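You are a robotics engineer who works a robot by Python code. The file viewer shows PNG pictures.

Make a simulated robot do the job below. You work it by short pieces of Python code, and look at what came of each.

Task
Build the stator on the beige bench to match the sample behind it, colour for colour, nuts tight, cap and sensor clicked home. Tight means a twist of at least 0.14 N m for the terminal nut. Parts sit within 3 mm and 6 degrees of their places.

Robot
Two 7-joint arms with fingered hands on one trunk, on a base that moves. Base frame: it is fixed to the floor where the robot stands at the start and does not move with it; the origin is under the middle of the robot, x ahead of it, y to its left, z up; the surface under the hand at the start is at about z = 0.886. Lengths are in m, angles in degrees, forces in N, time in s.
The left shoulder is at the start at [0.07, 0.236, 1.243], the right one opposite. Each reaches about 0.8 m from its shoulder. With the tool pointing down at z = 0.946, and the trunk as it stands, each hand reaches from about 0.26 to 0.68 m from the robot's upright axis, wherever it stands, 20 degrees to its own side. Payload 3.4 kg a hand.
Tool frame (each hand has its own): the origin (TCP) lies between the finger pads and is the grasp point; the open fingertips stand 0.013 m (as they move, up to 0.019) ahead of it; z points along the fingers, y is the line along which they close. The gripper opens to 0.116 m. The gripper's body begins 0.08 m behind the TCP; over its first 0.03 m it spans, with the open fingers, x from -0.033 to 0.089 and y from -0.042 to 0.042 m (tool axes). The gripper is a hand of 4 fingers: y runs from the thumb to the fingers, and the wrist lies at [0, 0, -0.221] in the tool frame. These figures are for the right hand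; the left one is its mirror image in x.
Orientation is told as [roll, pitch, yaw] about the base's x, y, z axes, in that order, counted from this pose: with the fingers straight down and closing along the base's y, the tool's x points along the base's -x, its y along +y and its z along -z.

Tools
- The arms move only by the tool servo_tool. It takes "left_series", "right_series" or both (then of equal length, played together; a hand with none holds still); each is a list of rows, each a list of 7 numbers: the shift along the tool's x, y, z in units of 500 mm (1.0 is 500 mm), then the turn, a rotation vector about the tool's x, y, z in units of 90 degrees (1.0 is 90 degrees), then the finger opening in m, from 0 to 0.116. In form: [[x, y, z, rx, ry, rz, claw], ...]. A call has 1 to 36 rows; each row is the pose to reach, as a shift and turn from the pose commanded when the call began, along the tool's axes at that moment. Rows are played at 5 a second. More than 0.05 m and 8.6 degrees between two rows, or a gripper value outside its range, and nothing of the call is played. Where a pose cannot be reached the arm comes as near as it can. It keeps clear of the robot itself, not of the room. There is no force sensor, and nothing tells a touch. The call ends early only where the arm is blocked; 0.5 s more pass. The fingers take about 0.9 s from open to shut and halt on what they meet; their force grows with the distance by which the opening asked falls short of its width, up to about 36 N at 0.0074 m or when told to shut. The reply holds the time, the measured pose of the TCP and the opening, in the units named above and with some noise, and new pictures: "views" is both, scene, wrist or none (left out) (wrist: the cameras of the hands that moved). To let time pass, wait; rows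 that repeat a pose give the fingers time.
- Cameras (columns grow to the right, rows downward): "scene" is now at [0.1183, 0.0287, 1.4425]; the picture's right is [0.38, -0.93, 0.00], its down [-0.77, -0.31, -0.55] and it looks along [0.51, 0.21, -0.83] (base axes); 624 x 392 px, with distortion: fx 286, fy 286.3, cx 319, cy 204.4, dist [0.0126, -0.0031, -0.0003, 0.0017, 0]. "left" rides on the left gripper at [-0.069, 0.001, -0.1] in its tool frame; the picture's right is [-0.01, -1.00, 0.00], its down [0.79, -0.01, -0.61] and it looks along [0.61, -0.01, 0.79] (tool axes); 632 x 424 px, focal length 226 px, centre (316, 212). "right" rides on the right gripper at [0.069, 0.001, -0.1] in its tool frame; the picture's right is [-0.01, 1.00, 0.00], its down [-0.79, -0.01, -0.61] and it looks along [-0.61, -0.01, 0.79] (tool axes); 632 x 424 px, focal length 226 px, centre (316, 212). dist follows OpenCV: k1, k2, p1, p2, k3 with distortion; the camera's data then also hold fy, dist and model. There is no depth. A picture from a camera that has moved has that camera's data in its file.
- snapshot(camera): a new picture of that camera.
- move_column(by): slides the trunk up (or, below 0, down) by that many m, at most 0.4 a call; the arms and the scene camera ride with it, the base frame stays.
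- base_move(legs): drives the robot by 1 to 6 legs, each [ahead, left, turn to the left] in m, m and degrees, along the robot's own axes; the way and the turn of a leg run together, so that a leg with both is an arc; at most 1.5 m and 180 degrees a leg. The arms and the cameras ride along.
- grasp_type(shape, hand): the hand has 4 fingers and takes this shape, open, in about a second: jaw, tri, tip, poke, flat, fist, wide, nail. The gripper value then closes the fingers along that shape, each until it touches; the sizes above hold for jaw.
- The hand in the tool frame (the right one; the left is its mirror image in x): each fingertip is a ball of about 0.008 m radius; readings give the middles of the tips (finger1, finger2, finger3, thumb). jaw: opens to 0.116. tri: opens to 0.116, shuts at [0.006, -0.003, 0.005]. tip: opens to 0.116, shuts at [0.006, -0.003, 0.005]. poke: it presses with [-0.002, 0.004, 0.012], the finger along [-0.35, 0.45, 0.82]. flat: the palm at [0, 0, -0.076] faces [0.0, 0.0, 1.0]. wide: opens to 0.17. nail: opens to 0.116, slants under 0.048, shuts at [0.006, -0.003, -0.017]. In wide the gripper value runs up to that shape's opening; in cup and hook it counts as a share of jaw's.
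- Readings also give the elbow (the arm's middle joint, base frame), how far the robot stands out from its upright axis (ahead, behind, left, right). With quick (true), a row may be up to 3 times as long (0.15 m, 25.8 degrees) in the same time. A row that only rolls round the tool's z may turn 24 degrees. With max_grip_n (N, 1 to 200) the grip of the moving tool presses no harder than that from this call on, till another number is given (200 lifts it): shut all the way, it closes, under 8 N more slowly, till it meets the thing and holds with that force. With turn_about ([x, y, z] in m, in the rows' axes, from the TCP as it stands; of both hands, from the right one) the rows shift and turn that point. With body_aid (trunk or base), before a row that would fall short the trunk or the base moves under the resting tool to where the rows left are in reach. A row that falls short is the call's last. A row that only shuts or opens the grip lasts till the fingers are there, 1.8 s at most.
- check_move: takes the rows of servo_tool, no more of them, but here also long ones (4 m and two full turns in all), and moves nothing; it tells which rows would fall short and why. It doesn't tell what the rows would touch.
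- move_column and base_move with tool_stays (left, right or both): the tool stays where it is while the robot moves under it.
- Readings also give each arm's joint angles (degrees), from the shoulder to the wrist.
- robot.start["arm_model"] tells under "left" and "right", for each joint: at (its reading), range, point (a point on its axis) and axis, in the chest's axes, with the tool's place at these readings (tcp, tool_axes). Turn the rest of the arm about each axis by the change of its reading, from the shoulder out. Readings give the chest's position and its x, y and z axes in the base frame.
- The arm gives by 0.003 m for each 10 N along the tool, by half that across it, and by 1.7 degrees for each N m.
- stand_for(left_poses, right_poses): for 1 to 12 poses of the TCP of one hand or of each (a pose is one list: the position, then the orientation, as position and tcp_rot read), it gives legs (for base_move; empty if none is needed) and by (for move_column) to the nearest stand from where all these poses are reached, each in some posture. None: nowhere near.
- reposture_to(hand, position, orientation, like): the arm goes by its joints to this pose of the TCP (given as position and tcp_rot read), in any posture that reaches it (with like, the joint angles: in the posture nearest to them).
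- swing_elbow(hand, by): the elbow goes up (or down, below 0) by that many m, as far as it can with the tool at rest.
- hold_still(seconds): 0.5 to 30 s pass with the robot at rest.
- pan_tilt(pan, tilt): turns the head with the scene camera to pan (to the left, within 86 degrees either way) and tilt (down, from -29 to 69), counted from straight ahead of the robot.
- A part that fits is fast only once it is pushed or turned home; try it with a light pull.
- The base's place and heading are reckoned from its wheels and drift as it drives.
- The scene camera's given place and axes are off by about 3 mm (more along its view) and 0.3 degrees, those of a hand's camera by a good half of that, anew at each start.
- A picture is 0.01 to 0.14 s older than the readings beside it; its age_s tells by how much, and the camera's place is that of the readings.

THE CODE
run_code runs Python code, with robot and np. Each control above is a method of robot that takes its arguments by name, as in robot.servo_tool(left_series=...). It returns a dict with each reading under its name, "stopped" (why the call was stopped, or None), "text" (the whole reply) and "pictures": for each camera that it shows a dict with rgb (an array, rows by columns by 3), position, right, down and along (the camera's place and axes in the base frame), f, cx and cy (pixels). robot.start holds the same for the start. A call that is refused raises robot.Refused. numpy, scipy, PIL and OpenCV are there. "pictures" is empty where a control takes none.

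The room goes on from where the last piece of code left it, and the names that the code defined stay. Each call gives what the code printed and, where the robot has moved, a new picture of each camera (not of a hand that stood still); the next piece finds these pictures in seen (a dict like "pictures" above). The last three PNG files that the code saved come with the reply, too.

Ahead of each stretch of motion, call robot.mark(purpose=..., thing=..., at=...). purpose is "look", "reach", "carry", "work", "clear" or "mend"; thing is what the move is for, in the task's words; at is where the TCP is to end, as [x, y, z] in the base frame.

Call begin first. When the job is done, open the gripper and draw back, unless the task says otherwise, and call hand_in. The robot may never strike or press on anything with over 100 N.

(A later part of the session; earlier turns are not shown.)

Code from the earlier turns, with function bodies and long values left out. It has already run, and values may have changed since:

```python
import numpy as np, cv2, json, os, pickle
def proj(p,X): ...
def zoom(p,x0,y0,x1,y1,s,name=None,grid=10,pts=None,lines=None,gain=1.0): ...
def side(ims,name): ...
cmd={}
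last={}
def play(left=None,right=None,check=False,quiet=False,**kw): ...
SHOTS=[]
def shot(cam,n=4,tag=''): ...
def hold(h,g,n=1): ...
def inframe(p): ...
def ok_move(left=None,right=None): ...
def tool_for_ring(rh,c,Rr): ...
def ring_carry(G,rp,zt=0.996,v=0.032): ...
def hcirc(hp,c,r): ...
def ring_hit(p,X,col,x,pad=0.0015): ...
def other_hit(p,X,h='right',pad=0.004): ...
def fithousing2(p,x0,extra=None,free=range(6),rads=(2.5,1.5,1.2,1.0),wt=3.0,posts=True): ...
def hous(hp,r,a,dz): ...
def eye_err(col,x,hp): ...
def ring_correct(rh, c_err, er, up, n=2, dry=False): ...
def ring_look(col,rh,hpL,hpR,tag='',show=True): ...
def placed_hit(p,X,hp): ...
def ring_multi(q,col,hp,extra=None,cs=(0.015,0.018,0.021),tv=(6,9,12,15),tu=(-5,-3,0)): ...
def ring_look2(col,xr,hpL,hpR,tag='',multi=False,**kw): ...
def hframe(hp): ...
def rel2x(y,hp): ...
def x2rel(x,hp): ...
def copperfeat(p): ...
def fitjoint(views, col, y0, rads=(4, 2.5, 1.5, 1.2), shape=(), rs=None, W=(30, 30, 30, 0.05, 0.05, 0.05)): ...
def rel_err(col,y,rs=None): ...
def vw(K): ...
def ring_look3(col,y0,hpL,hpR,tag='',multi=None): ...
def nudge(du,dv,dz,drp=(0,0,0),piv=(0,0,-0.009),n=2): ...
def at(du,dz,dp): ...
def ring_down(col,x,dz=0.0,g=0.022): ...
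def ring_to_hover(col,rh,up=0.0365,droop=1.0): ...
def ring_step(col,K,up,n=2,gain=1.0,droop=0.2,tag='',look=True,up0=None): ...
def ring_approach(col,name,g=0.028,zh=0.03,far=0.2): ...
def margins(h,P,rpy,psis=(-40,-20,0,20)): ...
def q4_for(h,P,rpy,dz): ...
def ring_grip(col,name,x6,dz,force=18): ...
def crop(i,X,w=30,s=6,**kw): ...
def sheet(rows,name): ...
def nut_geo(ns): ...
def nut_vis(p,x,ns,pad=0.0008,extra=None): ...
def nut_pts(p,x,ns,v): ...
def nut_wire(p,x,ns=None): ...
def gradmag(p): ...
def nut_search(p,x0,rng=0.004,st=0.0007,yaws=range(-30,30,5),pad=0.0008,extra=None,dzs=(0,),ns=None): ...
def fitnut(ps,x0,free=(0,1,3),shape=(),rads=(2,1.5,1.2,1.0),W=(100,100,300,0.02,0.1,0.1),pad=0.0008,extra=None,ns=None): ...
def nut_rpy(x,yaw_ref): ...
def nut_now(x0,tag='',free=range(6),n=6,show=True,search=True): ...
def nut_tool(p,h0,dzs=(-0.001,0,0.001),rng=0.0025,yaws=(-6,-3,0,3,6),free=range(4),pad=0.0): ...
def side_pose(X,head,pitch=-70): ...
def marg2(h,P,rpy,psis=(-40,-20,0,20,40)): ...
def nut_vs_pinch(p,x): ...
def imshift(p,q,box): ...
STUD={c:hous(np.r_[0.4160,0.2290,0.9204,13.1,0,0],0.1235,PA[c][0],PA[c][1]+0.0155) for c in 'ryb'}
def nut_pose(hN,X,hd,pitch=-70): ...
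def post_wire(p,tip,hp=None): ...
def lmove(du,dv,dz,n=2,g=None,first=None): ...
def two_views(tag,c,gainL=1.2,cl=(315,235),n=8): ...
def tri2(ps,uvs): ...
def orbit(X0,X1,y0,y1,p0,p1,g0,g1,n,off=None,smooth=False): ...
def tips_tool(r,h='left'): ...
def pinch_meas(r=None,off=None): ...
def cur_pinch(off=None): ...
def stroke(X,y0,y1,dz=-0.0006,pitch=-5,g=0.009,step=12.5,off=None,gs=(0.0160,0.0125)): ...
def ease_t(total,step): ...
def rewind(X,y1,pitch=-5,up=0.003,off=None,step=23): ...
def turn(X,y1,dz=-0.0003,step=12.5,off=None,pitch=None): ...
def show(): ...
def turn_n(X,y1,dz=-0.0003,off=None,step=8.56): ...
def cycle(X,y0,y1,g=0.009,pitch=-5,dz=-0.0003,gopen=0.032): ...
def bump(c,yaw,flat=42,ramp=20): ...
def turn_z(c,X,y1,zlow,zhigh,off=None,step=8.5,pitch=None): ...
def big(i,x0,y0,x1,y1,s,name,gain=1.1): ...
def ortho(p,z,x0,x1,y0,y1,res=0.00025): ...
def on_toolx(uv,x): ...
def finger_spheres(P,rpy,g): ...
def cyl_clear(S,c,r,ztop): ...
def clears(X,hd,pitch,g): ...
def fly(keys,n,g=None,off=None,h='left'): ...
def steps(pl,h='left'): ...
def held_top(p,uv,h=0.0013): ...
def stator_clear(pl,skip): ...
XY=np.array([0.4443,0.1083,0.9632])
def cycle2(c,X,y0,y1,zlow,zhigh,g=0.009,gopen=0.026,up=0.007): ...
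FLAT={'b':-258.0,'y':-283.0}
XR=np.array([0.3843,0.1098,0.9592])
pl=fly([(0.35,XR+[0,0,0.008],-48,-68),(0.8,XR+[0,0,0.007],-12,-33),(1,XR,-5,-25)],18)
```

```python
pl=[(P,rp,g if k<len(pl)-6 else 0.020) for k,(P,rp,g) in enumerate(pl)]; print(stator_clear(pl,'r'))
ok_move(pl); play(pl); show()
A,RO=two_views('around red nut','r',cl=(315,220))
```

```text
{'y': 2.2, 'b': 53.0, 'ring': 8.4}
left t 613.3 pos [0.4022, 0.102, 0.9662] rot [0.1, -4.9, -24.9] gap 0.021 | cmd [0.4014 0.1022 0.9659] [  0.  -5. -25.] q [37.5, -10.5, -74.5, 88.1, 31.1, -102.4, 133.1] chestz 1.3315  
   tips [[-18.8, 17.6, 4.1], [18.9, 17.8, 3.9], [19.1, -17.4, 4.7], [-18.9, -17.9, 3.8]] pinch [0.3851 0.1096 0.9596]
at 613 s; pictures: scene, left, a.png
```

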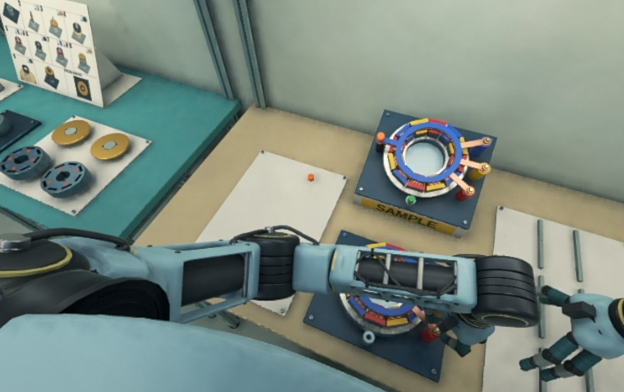

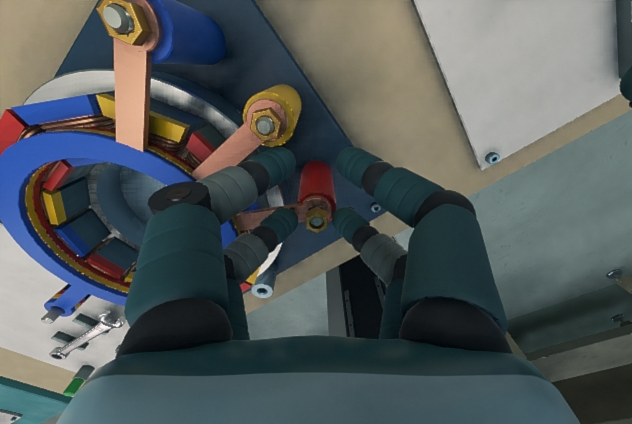

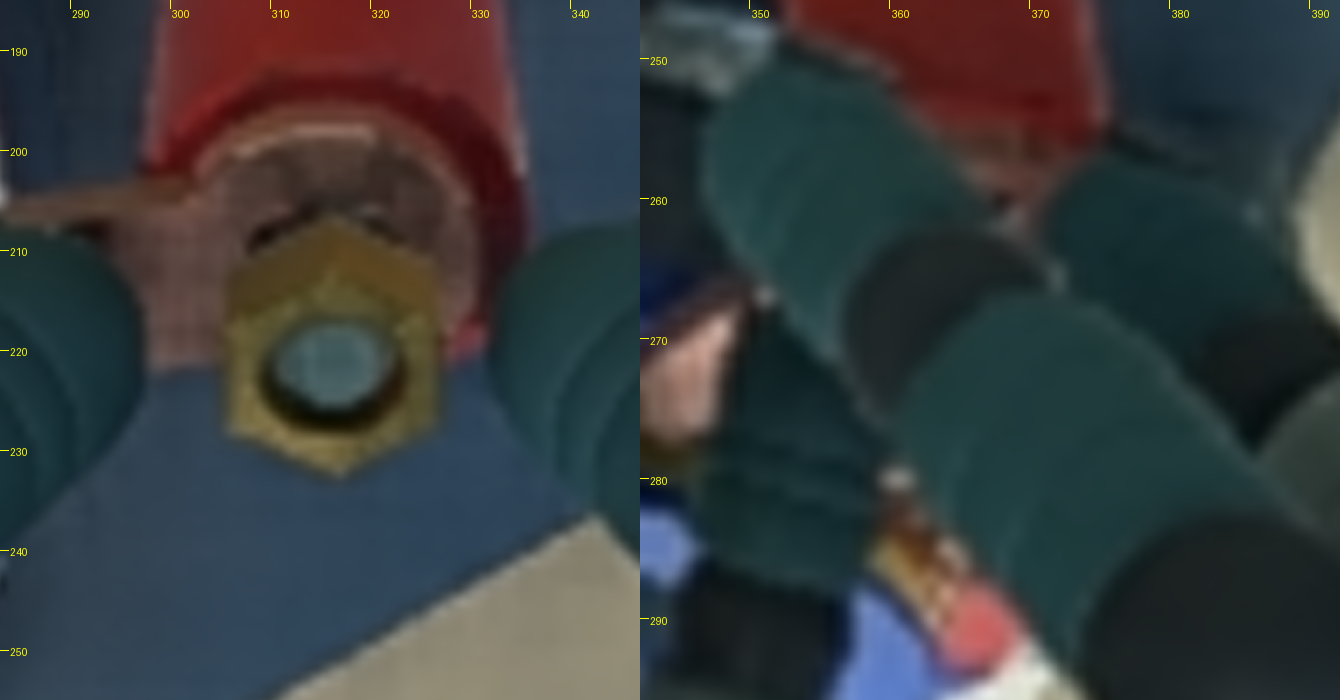

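```python
robot.mark(purpose='work',thing='terminal nut',at=list(np.round(side_pose(XR,-322,-5)[0],4)))
XR=np.array([0.3844,0.1093,0.9592])
play(hold('left',0.009,1),max_grip_n=4,quiet=True); show()
pl=turn_z('r',XR,-322,0.9584,0.9598); print(len(pl),steps(pl)); ok_move(pl); play(pl); show()
A0=inframe(shot('left',6,'red stroke 1')); side([zoom(A0,283,185,347,255,10,grid=10,gain=1.3)],'b.png')
```

```text
tips [[-18.6, 9.6, 3.0], [19.0, 11.8, 3.8], [18.7, -14.8, 5.6], [-19.1, -9.3, 2.8]] pinch [0.3851 0.1097 0.9598]
36 (np.float64(0.0029), np.float64(8.49))
left t 622.5 pos [0.3994, 0.1202, 0.9661] rot [0.2, -4.8, 38.2] gap 0.0093 | cmd [0.3989 0.121  0.9657] [   0.   -5. -322.] q [76.0, -10.4, -104.7, 87.9, 72.4, -80.7, -142.8] chestz 1.3291  
   tips [[-19.0, 11.4, 3.9], [19.3, 13.3, 4.6], [18.6, -12.8, 4.1], [-19.3, -12.5, 3.9]] pinch [0.3849 0.1084 0.9595]
at 622 s; pictures: scene, left, b.png
```

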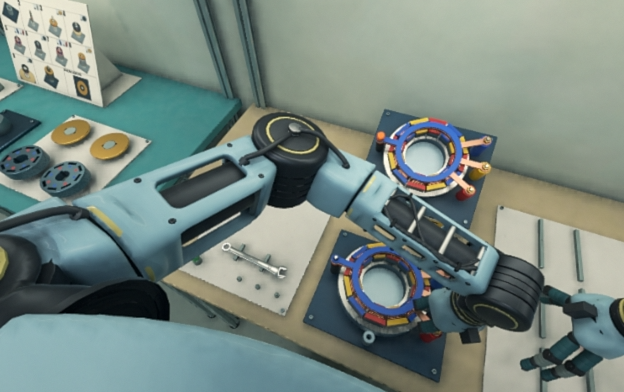

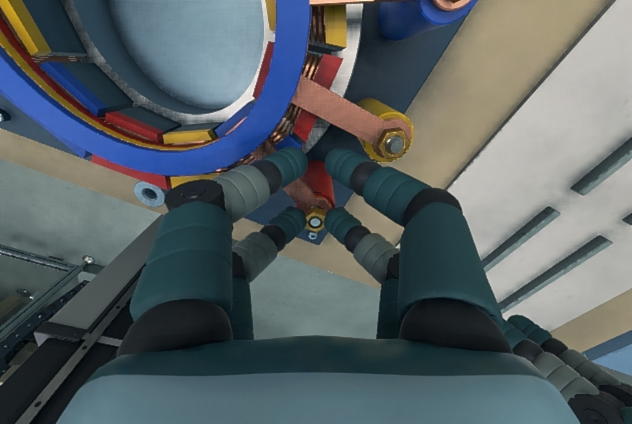

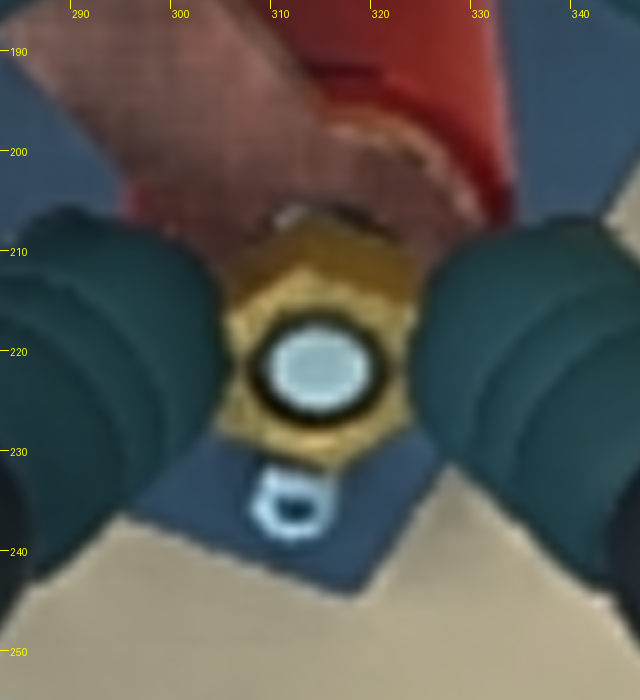

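```python
ims=[]
ok=cycle2('r',XR,-21,-318,0.9580,0.9596,gopen=0.022)
A0=inframe(shot('left',6,'red stroke 2')); ims.append(zoom(A0,283,185,347,255,10,grid=10,gain=1.3))
if ok:
    ok=cycle2('r',XR,-17,-314,0.9578,0.9597,gopen=0.022)
    A0=inframe(shot('left',6,'red stroke 3')); ims.append(zoom(A0,283,185,347,255,10,grid=10,gain=1.3))
side(ims,'b.png'); print(ok)
```

```text
tips [[-19.5, 18.6, 5.3], [18.6, 18.3, 5.3], [18.7, -19.0, 4.2], [-18.5, -18.0, 4.0]] pinch [0.3843 0.1087 0.9596]
   tips [[-19.0, 8.7, 3.3], [19.1, 13.2, 4.1], [18.9, -12.7, 3.7], [-18.9, -11.8, 3.3]] pinch [0.3845 0.1089 0.9592]
left t 635.8 pos [0.3976, 0.1222, 0.9648] rot [0.2, -4.8, 42.2] gap 0.0118 | cmd [0.3981 0.122  0.9651] [   0.   -5. -318.] q [76.0, -10.4, -104.9, 88.0, 72.5, -80.7, -138.8] chestz 1.3302  
   tips [[-19.4, 8.6, 1.6], [19.1, 13.2, 4.1], [18.9, -12.7, 3.7], [-18.9, -11.8, 3.3]] pinch [0.3839 0.1094 0.9582]
   tips [[-18.3, 18.9, 4.7], [18.6, 19.0, 5.4], [19.0, -19.4, 4.5], [-18.7, -18.6, 4.2]] pinch [0.3842 0.1094 0.9617]
   tips [[-18.7, 9.6, 2.1], [19.2, 12.4, 4.2], [19.1, -13.0, 3.9], [-19.3, -10.5, 2.5]] pinch [0.3842 0.1094 0.9618]
left t 649.5 pos [0.3968, 0.1231, 0.9652] rot [0.2, -4.9, 46.1] gap 0.0115 | cmd [0.3972 0.123  0.9646] [   0.   -5. -314.] q [76.3, -10.7, -104.9, 87.8, 73.2, -81.2, -134.8] chestz 1.3294  
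   tips [[-18.7, 9.6, 2.1], [19.3, 12.1, 3.4], [18.8, -12.1, 4.6], [-19.3, -10.5, 2.5]] pinch [0.384  0.1094 0.9586]
True
at 649 s; pictures: scene, left, b.png
```

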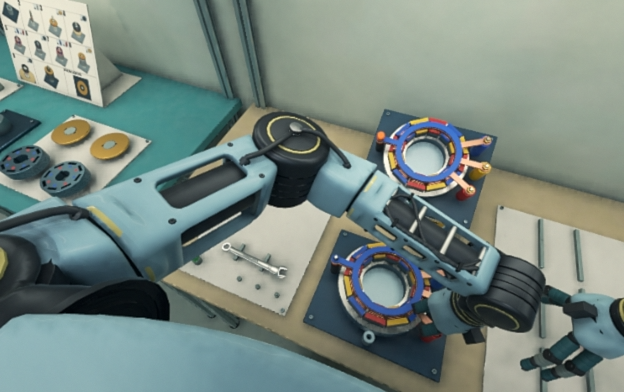

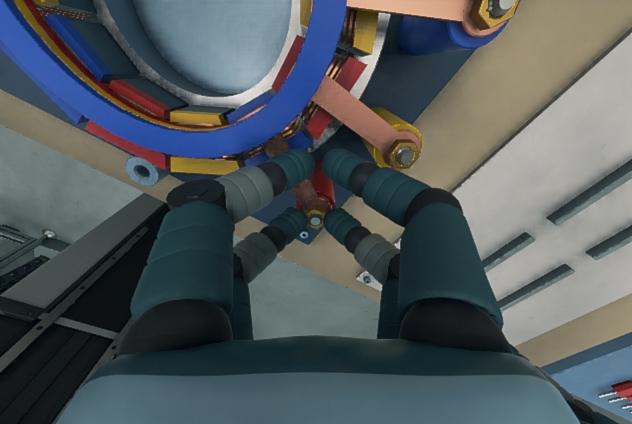

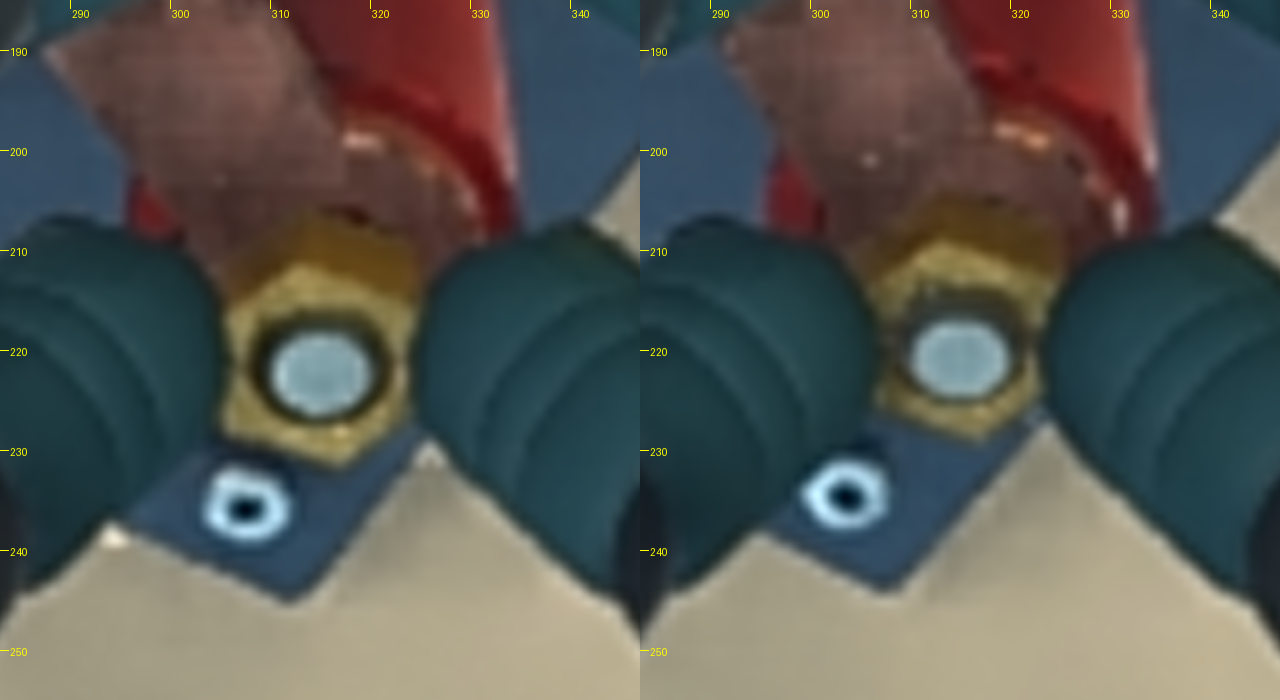

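```python
ok=cycle2('r',XR,-13,-310,0.9575,0.9595,g=0.0085,gopen=0.022)
A0=inframe(shot('left',6,'red stroke 4')); side([zoom(A0,283,185,347,255,10,grid=10,gain=1.3)],'b.png'); print(ok)
```

```text
tips [[-19.3, 18.8, 5.3], [18.8, 18.5, 5.3], [18.5, -19.2, 5.4], [-19.6, -18.0, 4.4]] pinch [0.3845 0.1094 0.9602]
   tips [[-19.5, 8.0, 2.0], [18.5, 12.0, 4.0], [19.0, -12.3, 4.5], [-19.5, -9.5, 2.7]] pinch [0.3846 0.1094 0.9601]
left t 663.3 pos [0.3951, 0.1238, 0.9668] rot [0.3, -5.0, 49.8] gap 0.0108 | cmd [0.3962 0.1238 0.9642] [   0.   -5. -310.] q [75.5, -10.7, -104.8, 87.4, 72.6, -81.4, -131.5] chestz 1.3319  
   tips [[-19.6, 6.9, 2.3], [18.5, 12.0, 4.0], [18.9, -11.8, 3.9], [-19.5, -9.5, 2.7]] pinch [0.3832 0.1093 0.9601]
True
at 663 s; pictures: scene, left, b.png
```

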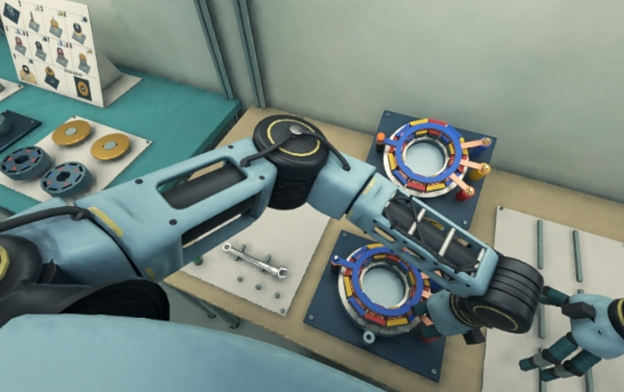

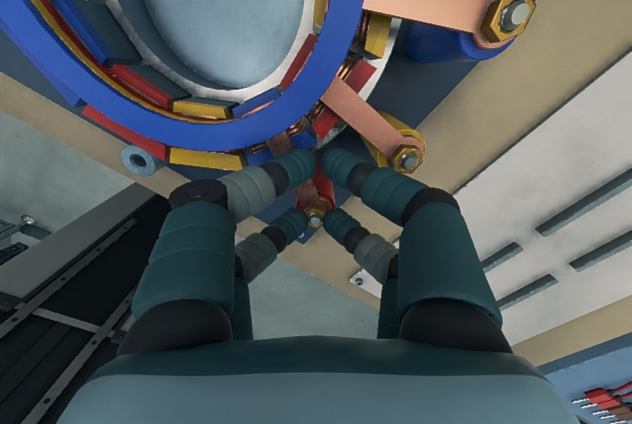

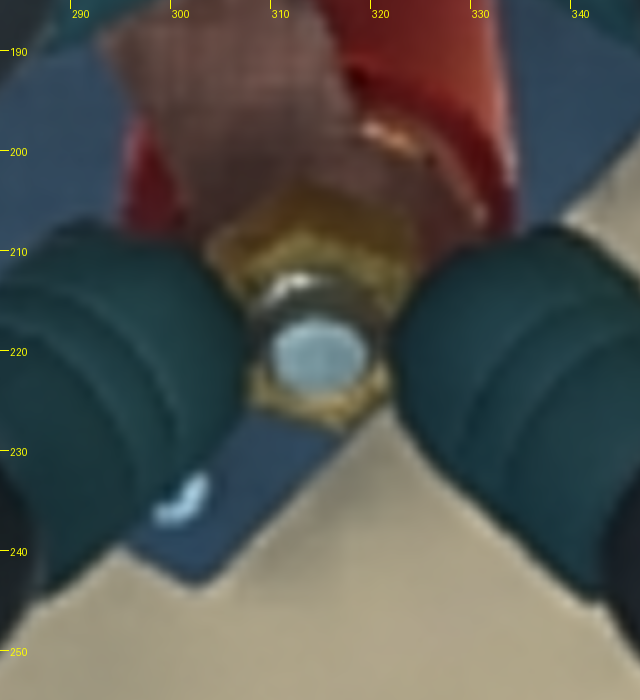

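```python
ok=cycle2('r',XR,-10,-300,0.9572,0.9592,g=0.0085,gopen=0.022)
A0=inframe(shot('left',6,'red stroke 5')); side([zoom(A0,283,185,347,255,10,grid=10,gain=1.3)],'b.png'); print(ok)
```

```text
tips [[-19.7, 19.0, 5.4], [18.6, 19.2, 5.4], [19.2, -19.1, 4.8], [-19.2, -19.2, 4.8]] pinch [0.386  0.1085 0.9579]
   tips [[-19.1, 8.1, 3.3], [18.9, 12.8, 3.1], [19.9, -12.6, 3.8], [-18.6, -10.0, 3.8]] pinch [0.3859 0.1082 0.9584]
left t 676.7 pos [0.3941, 0.1258, 0.9654] rot [0.4, -4.9, 59.9] gap 0.0084 | cmd [0.3935 0.1256 0.9639] [   0.   -5. -300.] q [75.8, -10.7, -104.8, 87.3, 73.9, -81.8, -121.6] chestz 1.3321  
   tips [[-19.3, 12.6, 4.7], [18.8, 12.8, 4.9], [19.9, -12.6, 3.8], [-19.2, -12.6, 4.2]] pinch [0.3849 0.1095 0.9588]
True
at 677 s; pictures: scene, left, b.png
```

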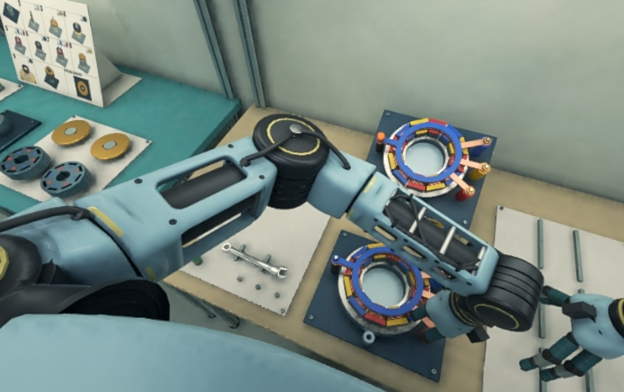

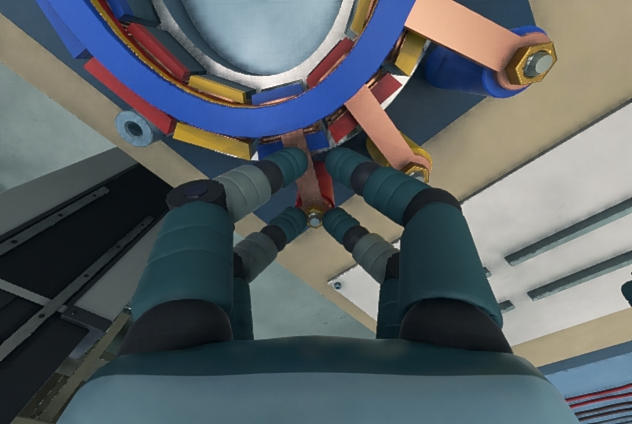

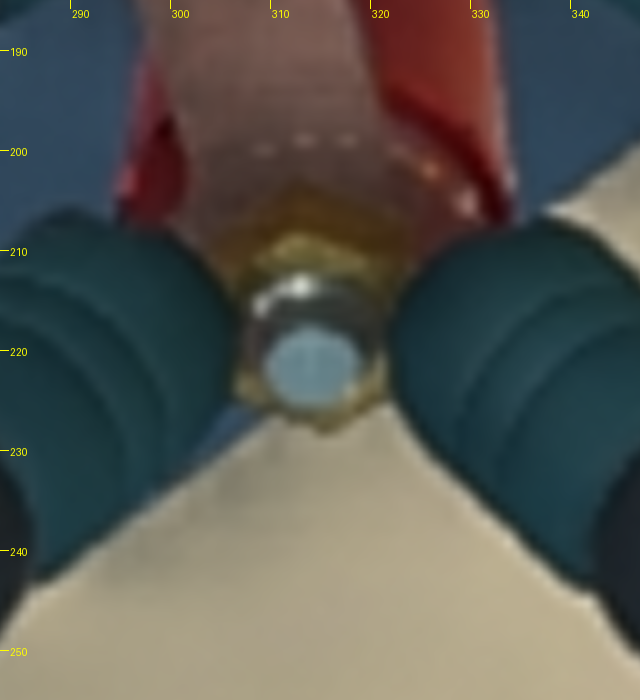

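```python
pl=turn_z('r',XR,-332,0.9570,0.9585); ok_move(pl); play(pl); show()
A0=inframe(shot('left',6,'red stroke 5b')); side([zoom(A0,283,185,347,255,10,grid=10,gain=1.3)],'b.png')
```

```text
left t 678.5 pos [0.4003, 0.1185, 0.9662] rot [0.0, -4.9, 28.1] gap 0.0083 | cmd [0.4008 0.1183 0.9651] [   0.   -5. -332.] q [77.8, -11.0, -106.4, 87.9, 73.6, -78.0, -152.2] chestz 1.3321  
   tips [[-19.3, 12.6, 4.7], [19.1, 11.7, 5.5], [18.5, -12.0, 4.3], [-19.2, -12.6, 4.2]] pinch [0.3839 0.1094 0.9596]
at 678 s; pictures: scene, left, b.png
```

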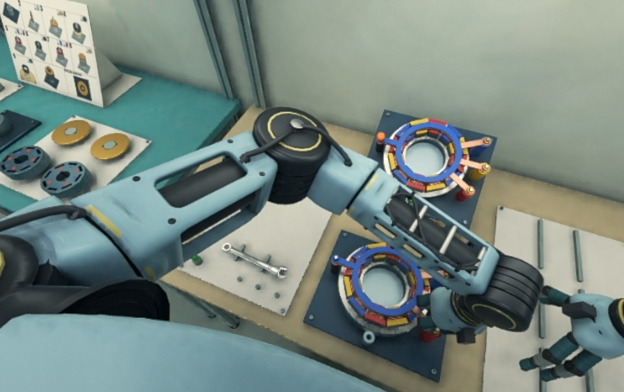

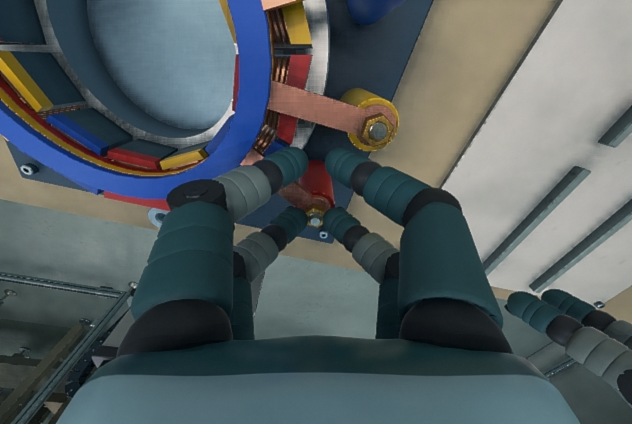

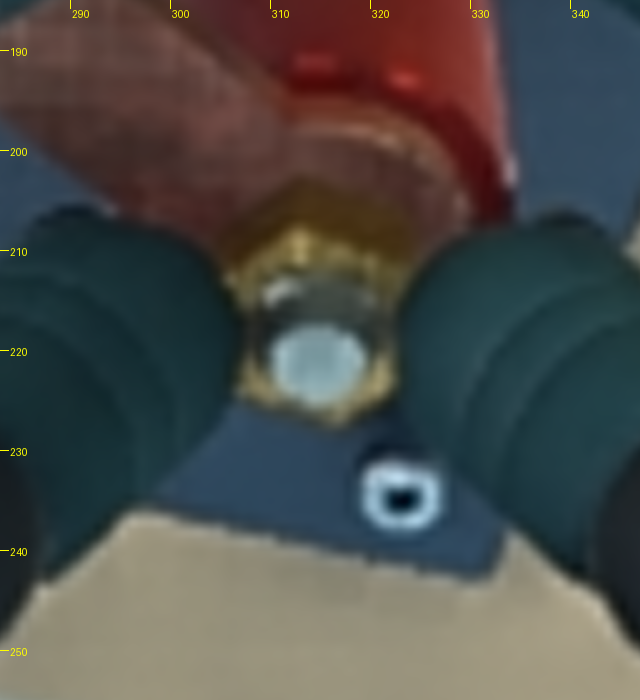

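```python
ok=cycle2('r',XR,-209,-300,0.9568,0.9590,g=0.008,gopen=0.022,up=0.005)
A0=inframe(shot('left',6,'red stroke 6')); side([zoom(A0,283,185,347,255,10,grid=10,gain=1.3)],'b.png'); print(ok)
```

```text
tips [[-18.8, 18.7, 4.7], [19.2, 18.3, 3.5], [19.7, -18.9, 3.8], [-18.9, -19.4, 4.1]] pinch [0.3854 0.1093 0.9612]
   tips [[-18.4, 5.7, 2.0], [18.6, 9.5, 3.2], [18.9, -11.0, 3.3], [-18.7, -9.8, 3.2]] pinch [0.386  0.1081 0.9607]
left t 686.0 pos [0.394, 0.1265, 0.9627] rot [0.1, -5.2, 60.1] gap 0.0087 | cmd [0.3935 0.1256 0.9635] [   0.   -5. -300.] q [75.1, -10.7, -104.9, 87.3, 72.8, -82.0, -121.3] chestz 1.3321  
   tips [[-19.0, 12.4, 4.5], [19.0, 13.0, 5.0], [19.1, -11.6, 5.9], [-18.7, -12.2, 3.6]] pinch [0.3849 0.1102 0.956 ]
True
at 686 s; pictures: scene, left, b.png
```

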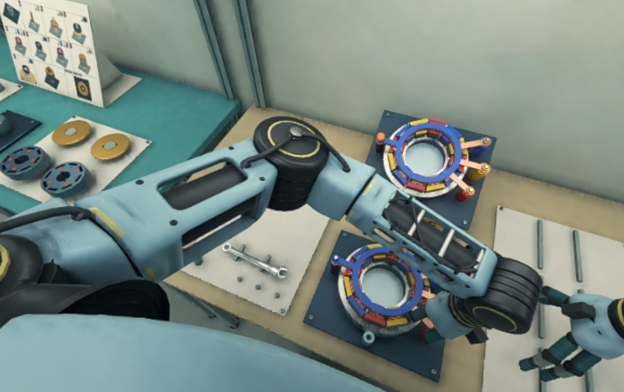

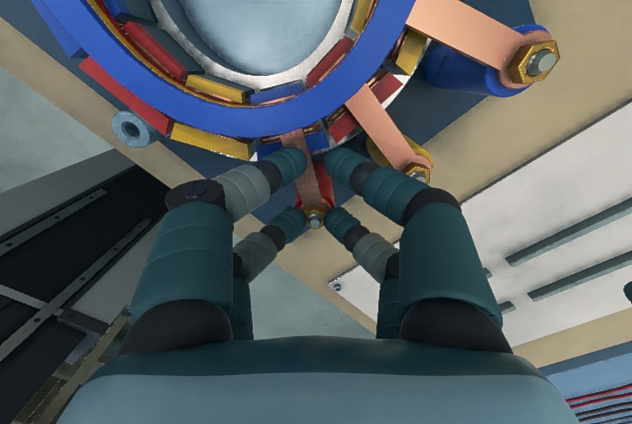

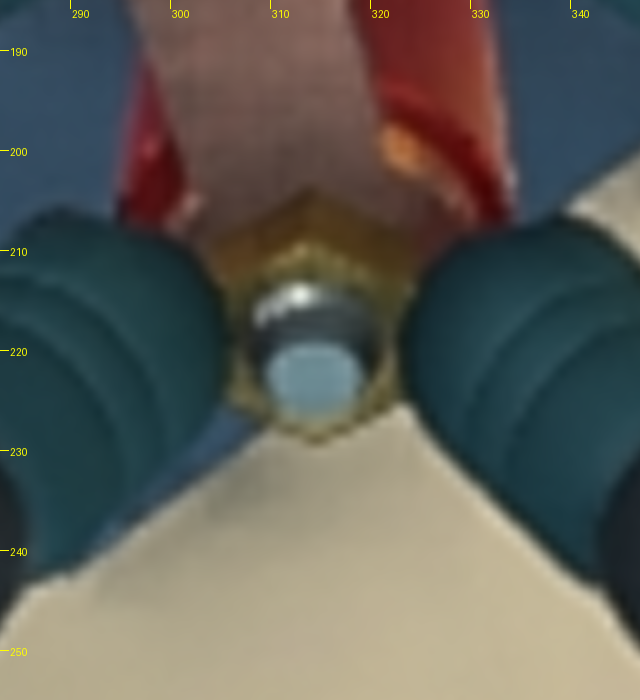

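```python
RO=inframe(shot('right',16,'right: three nuts'))
ims=[]
for c in 'byr':
    uv=proj(RO,STUD[c])[0]; ims.append(zoom(RO,round(uv[0])-14,round(uv[1])-22,round(uv[0])+14,round(uv[1])+6,15,grid=5,gain=1.4))
side(ims,'a.png')
# sample nuts in earlier left pictures
c=[]
for i,p in enumerate(SHOTS):
    if p['rgb'].shape[1]==624: continue
    for X in ([0.66,0.18,1.0],[0.72,0.19,1.02],[0.77,0.22,1.04]):
        d=np.array(X)-p['position']
        if d@np.array(p['along'])<0.05: continue
        uv=proj(p,np.array(X))[0]
        if 10<uv[0]<620 and 10<uv[1]<335: c.append((round(float(np.linalg.norm(d)),3),i,p.get('tag'),np.round(uv).tolist()))
print(sorted(c)[:14])
```

```text
[(0.316, 141, 'obs red placed', [76.0, 46.0]), (0.317, 118, 'observer empty', [74.0, 45.0]), (0.318, 122, 'observer red hover', [75.0, 43.0]), (0.318, 124, 'obs red over pin', [75.0, 43.0]), (0.318, 126, 'obs red on pin', [75.0, 43.0]), (0.318, 129, 'obs red rolled', [75.0, 43.0]), (0.318, 130, 'obs red mend', [75.0, 43.0]), (0.318, 132, 'obs red mend 2', [75.0, 43.0]), (0.318, 134, 'obs red mend 3', [75.0, 43.0]), (0.318, 136, 'obs red mend 4', [75.0, 43.0]), (0.318, 138, 'obs red mend 5', [75.0, 43.0]), (0.318, 145, 'obs hover ring y', [78.0, 46.0]), (0.318, 147, 'obs aligned y', [78.0, 46.0]), (0.318, 149, 'obs engaged y', [78.0, 46.0])]
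at 686 s; pictures: a.png
```

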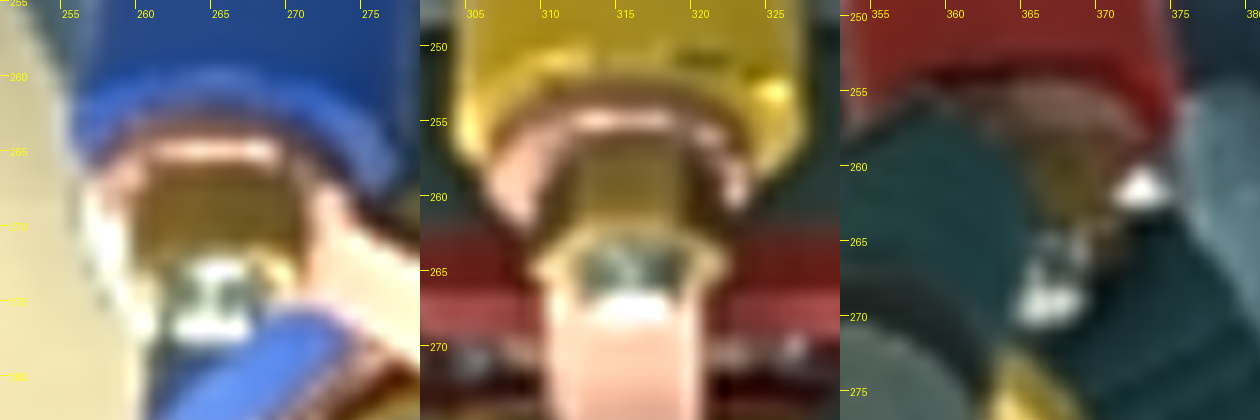

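```python
pl=turn_z('r',XR,-328,0.9568,0.9580); ok_move(pl); play(pl); show()
A0=inframe(shot('left',6,'red stroke 6b')); side([zoom(A0,283,185,347,255,10,grid=10,gain=1.3)],'b.png')
```

```text
left t 687.6 pos [0.3987, 0.1193, 0.9641] rot [0.2, -5.0, 31.8] gap 0.0086 | cmd [0.4001 0.1195 0.9644] [   0.   -5. -328.] q [77.7, -11.3, -106.9, 87.6, 73.7, -78.0, -148.3] chestz 1.3315  
   tips [[-19.0, 12.4, 4.5], [18.9, 11.7, 3.9], [19.1, -11.6, 5.9], [-18.7, -12.2, 3.6]] pinch [0.383  0.1092 0.9574]
at 688 s; pictures: scene, left, b.png
```

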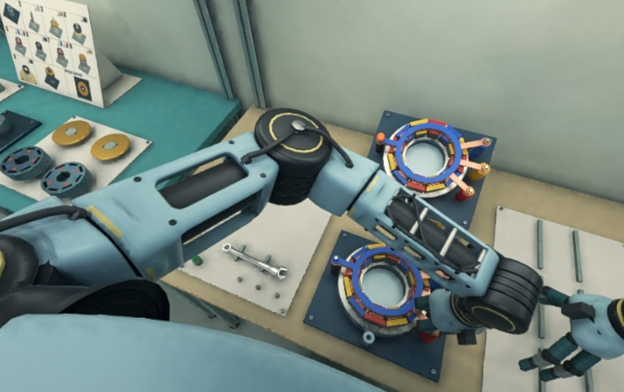

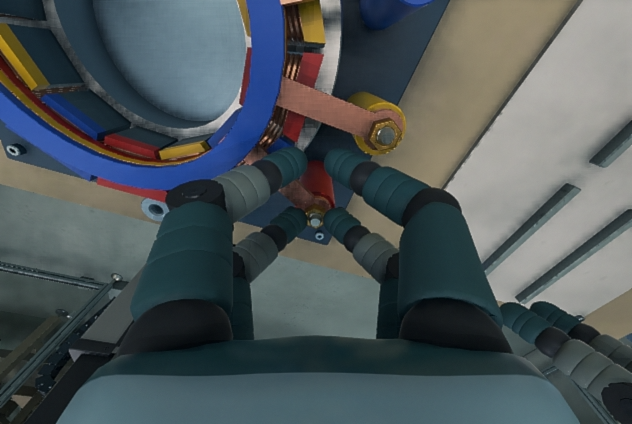

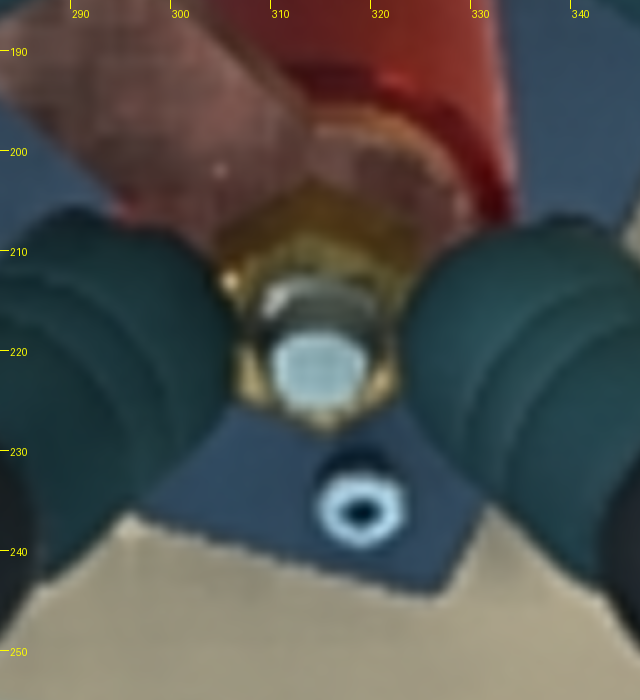

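```python
ok=cycle2('r',XR,-146,-290,0.9566,0.9588,g=0.008,gopen=0.022,up=0.005)
A0=inframe(shot('left',6,'red stroke 7')); side([zoom(A0,283,185,347,255,10,grid=10,gain=1.3)],'b.png'); print(ok)
```

```text
tips [[-19.1, 18.6, 4.9], [19.9, 19.9, 5.0], [19.3, -19.8, 3.9], [-19.2, -19.1, 5.4]] pinch [0.3835 0.1085 0.9579]
   tips [[-18.6, 10.1, 3.8], [19.6, 13.2, 4.7], [19.0, -13.8, 5.4], [-18.3, -11.5, 4.5]] pinch [0.3845 0.109  0.9586]
left t 696.8 pos [0.391, 0.1253, 0.9653] rot [0.2, -4.7, 70.1] gap 0.0081 | cmd [0.3905 0.127  0.9633] [   0.   -5. -290.] q [74.8, -10.4, -104.4, 87.4, 73.5, -82.5, -111.8] chestz 1.3333  
   tips [[-19.3, 12.5, 4.7], [19.3, 12.6, 5.8], [18.9, -13.4, 4.2], [-18.9, -12.1, 4.5]] pinch [0.3849 0.1076 0.9587]
True
at 697 s; pictures: scene, left, b.png
```

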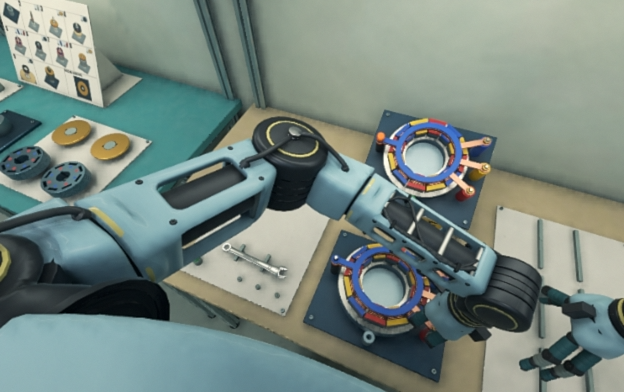

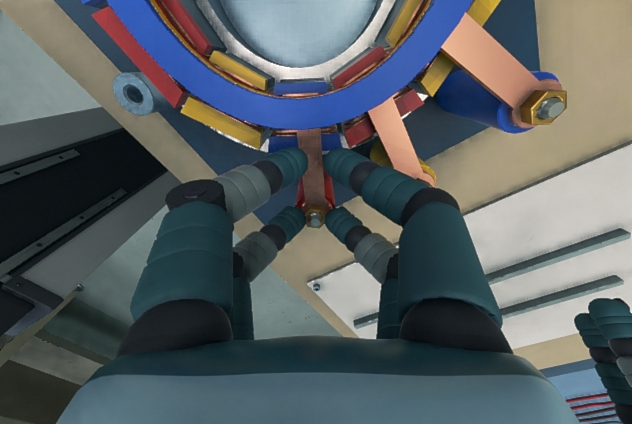

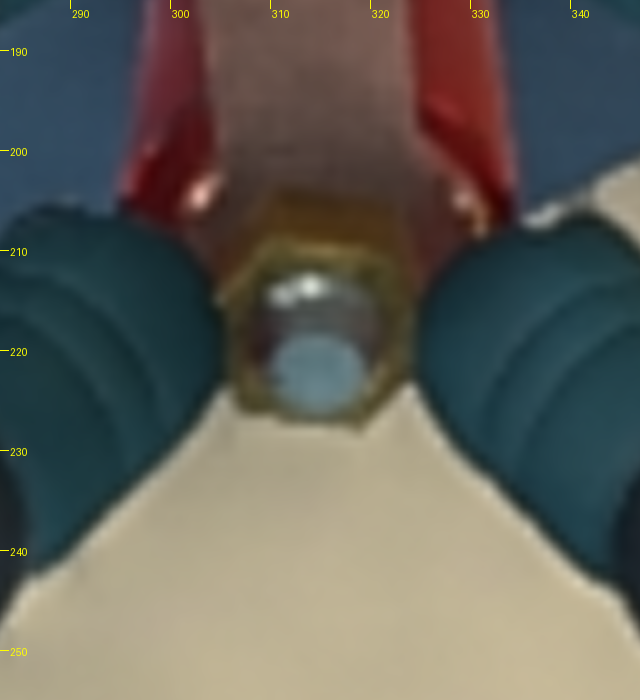

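```python
pl=turn_z('r',XR,-312,0.9560,0.9580); ok_move(pl); play(pl); show()
A0=inframe(shot('left',6,'red stroke 7b')); side([zoom(A0,283,185,347,255,10,grid=10,gain=1.3)],'b.png')
```

```text
left t 698.3 pos [0.3967, 0.1224, 0.9645] rot [-0.1, -4.8, 48.0] gap 0.0082 | cmd [0.3967 0.1234 0.9627] [   0.   -5. -312.] q [77.3, -11.1, -106.5, 87.6, 74.2, -79.2, -132.6] chestz 1.3338  
   tips [[-19.3, 12.5, 4.7], [18.7, 12.8, 5.4], [18.9, -13.4, 4.2], [-18.9, -12.1, 4.5]] pinch [0.3844 0.1083 0.9579]
at 698 s; pictures: scene, left, b.png
```

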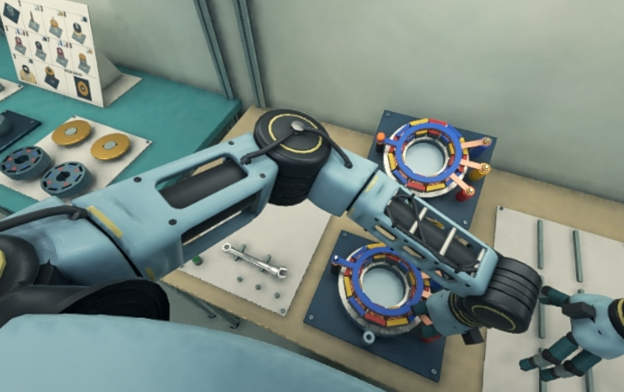

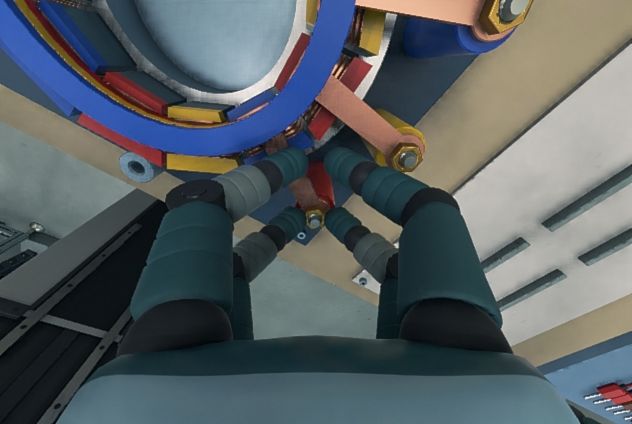

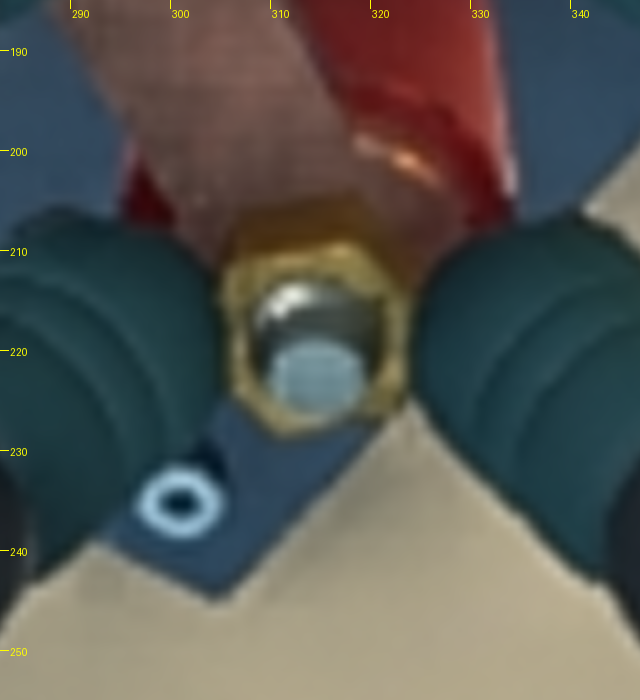

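```python
FLAT['r']=-269.0
def hop(X,y1,lift=0.014,g=0.022):
    X0=cur_pinch(); yc=cmd['left']['rpy'][2]
    play(orbit(X0,X0+[0,0,0.005],yc,yc+4,-5,-5,g,g,1),quiet=True)
    X0=cur_pinch(); yc=cmd['left']['rpy'][2]; top=max(X0[2],X[2])+lift
    pl=fly([(0.2,np.r_[X0[:2]+(X[:2]-X0[:2])*0.1,top],-5,yc+(y1-yc)*0.17),(0.75,np.r_[X0[:2]+(X[:2]-X0[:2])*0.97,top],-5,yc+(y1-yc)*0.88),(1,X,-5,y1)],max(12,int(abs(y1-yc)/15)+3))
    print(steps(pl)); ok_move(pl); play(pl,quick=True,quiet=True); show()
robot.mark(purpose='reach',thing='terminal nut',at=list(np.round(side_pose(XY,-45,-5)[0],4)))
hop(np.r_[XY[:2],0.9612],-45)
A0=inframe(shot('left',6,'yellow again')); side([zoom(A0,283,185,347,255,10,grid=10,gain=1.3)],'b.png')
```

```text
(np.float64(0.0127), np.float64(22.97))
   tips [[-19.3, 18.8, 4.9], [19.3, 19.1, 4.0], [19.2, -19.2, 5.1], [-18.7, -19.1, 4.8]] pinch [0.4452 0.106  0.9593]
at 704 s; pictures: scene, left, b.png
```

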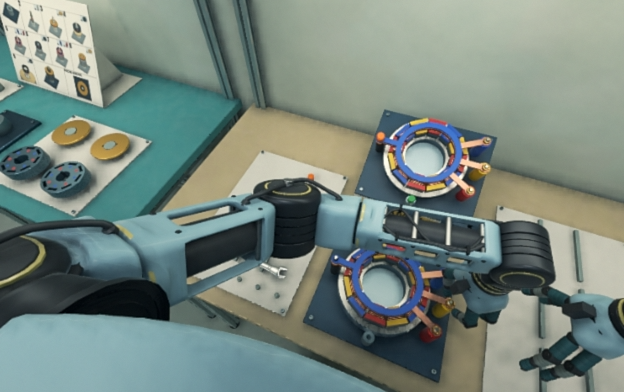

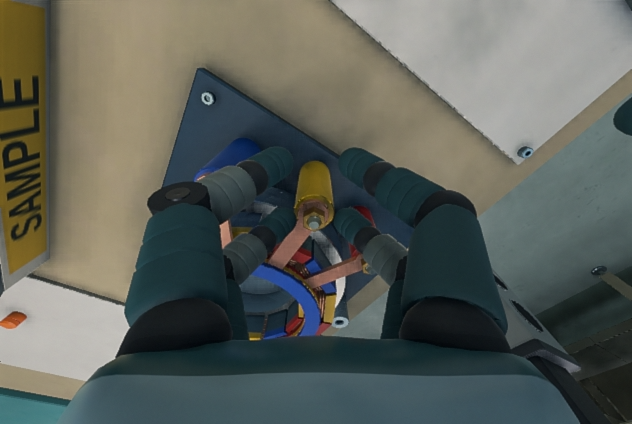

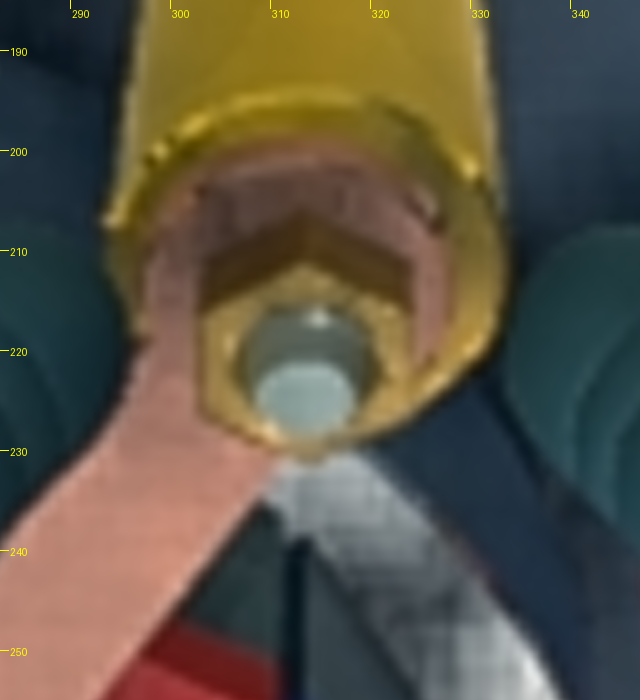

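```python
robot.mark(purpose='work',thing='terminal nut',at=list(np.round(side_pose(XY,-280,-5)[0],4)))
play(hold('left',0.008,1),max_grip_n=4,quiet=True); show()
pl=turn_z('y',XY,-262,0.9606,0.9628); ok_move(pl); play(pl); show()
A0=inframe(shot('left',6,'yellow stroke 6')); side([zoom(A0,283,185,347,255,10,grid=10,gain=1.3)],'b.png')
```

```text
tips [[-18.6, 7.7, 2.9], [18.8, 14.4, 3.7], [18.9, -11.8, 3.9], [-19.3, -10.2, 3.0]] pinch [0.445  0.1059 0.9599]
left t 711.1 pos [0.4424, 0.1249, 0.9682] rot [0.0, -5.3, 98.0] gap 0.0092 | cmd [0.4414 0.1268 0.9673] [   0.   -5. -262.] q [73.5, -13.6, -100.5, 72.7, 75.7, -84.4, -96.2] chestz 1.3302  
   tips [[-18.4, 12.5, 3.7], [18.7, 14.0, 4.8], [19.3, -19.6, 6.9], [-17.9, -12.3, 4.5]] pinch [0.4453 0.1065 0.9614]
at 711 s; pictures: scene, left, b.png
```

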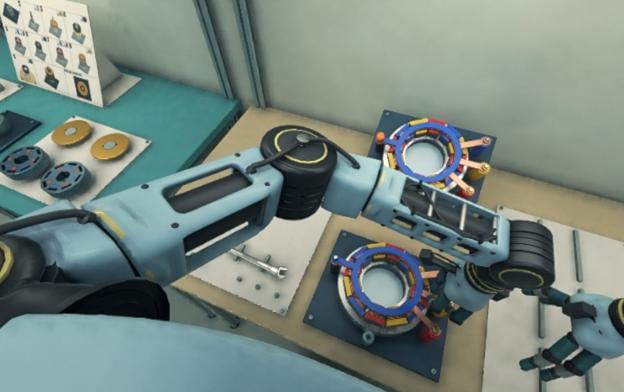

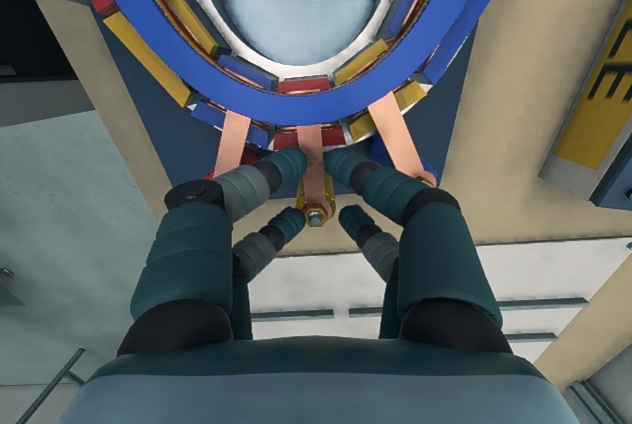

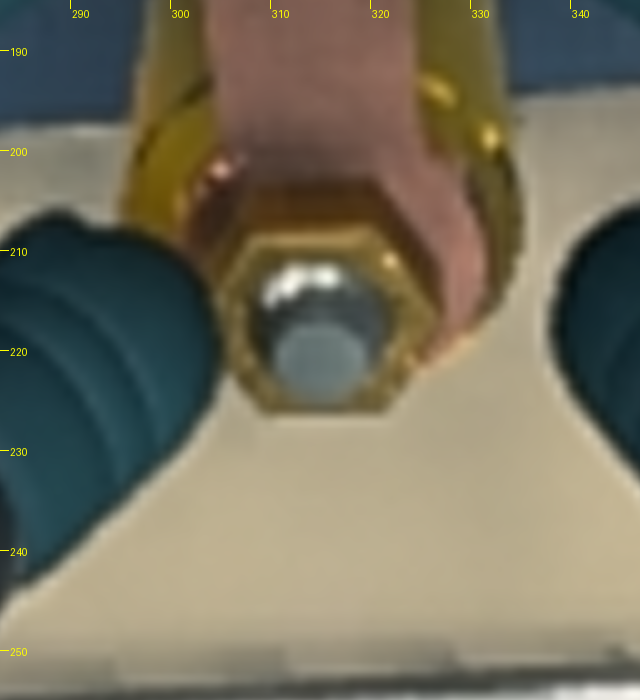

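```python
r=robot.hold_still(seconds=0.5); last.update(r); show()
A,RO=two_views('yellow odd','y',cl=(315,220))
zoom(RO,270,225,370,310,10,'b.png',grid=10,gain=1.4)
```

```text
tips [[-18.4, 12.5, 3.7], [19.0, 14.1, 6.2], [19.4, -14.1, 4.7], [-17.9, -12.3, 4.5]] pinch [0.4456 0.1069 0.9616]
at 712 s; pictures: scene, a.png, b.png
```

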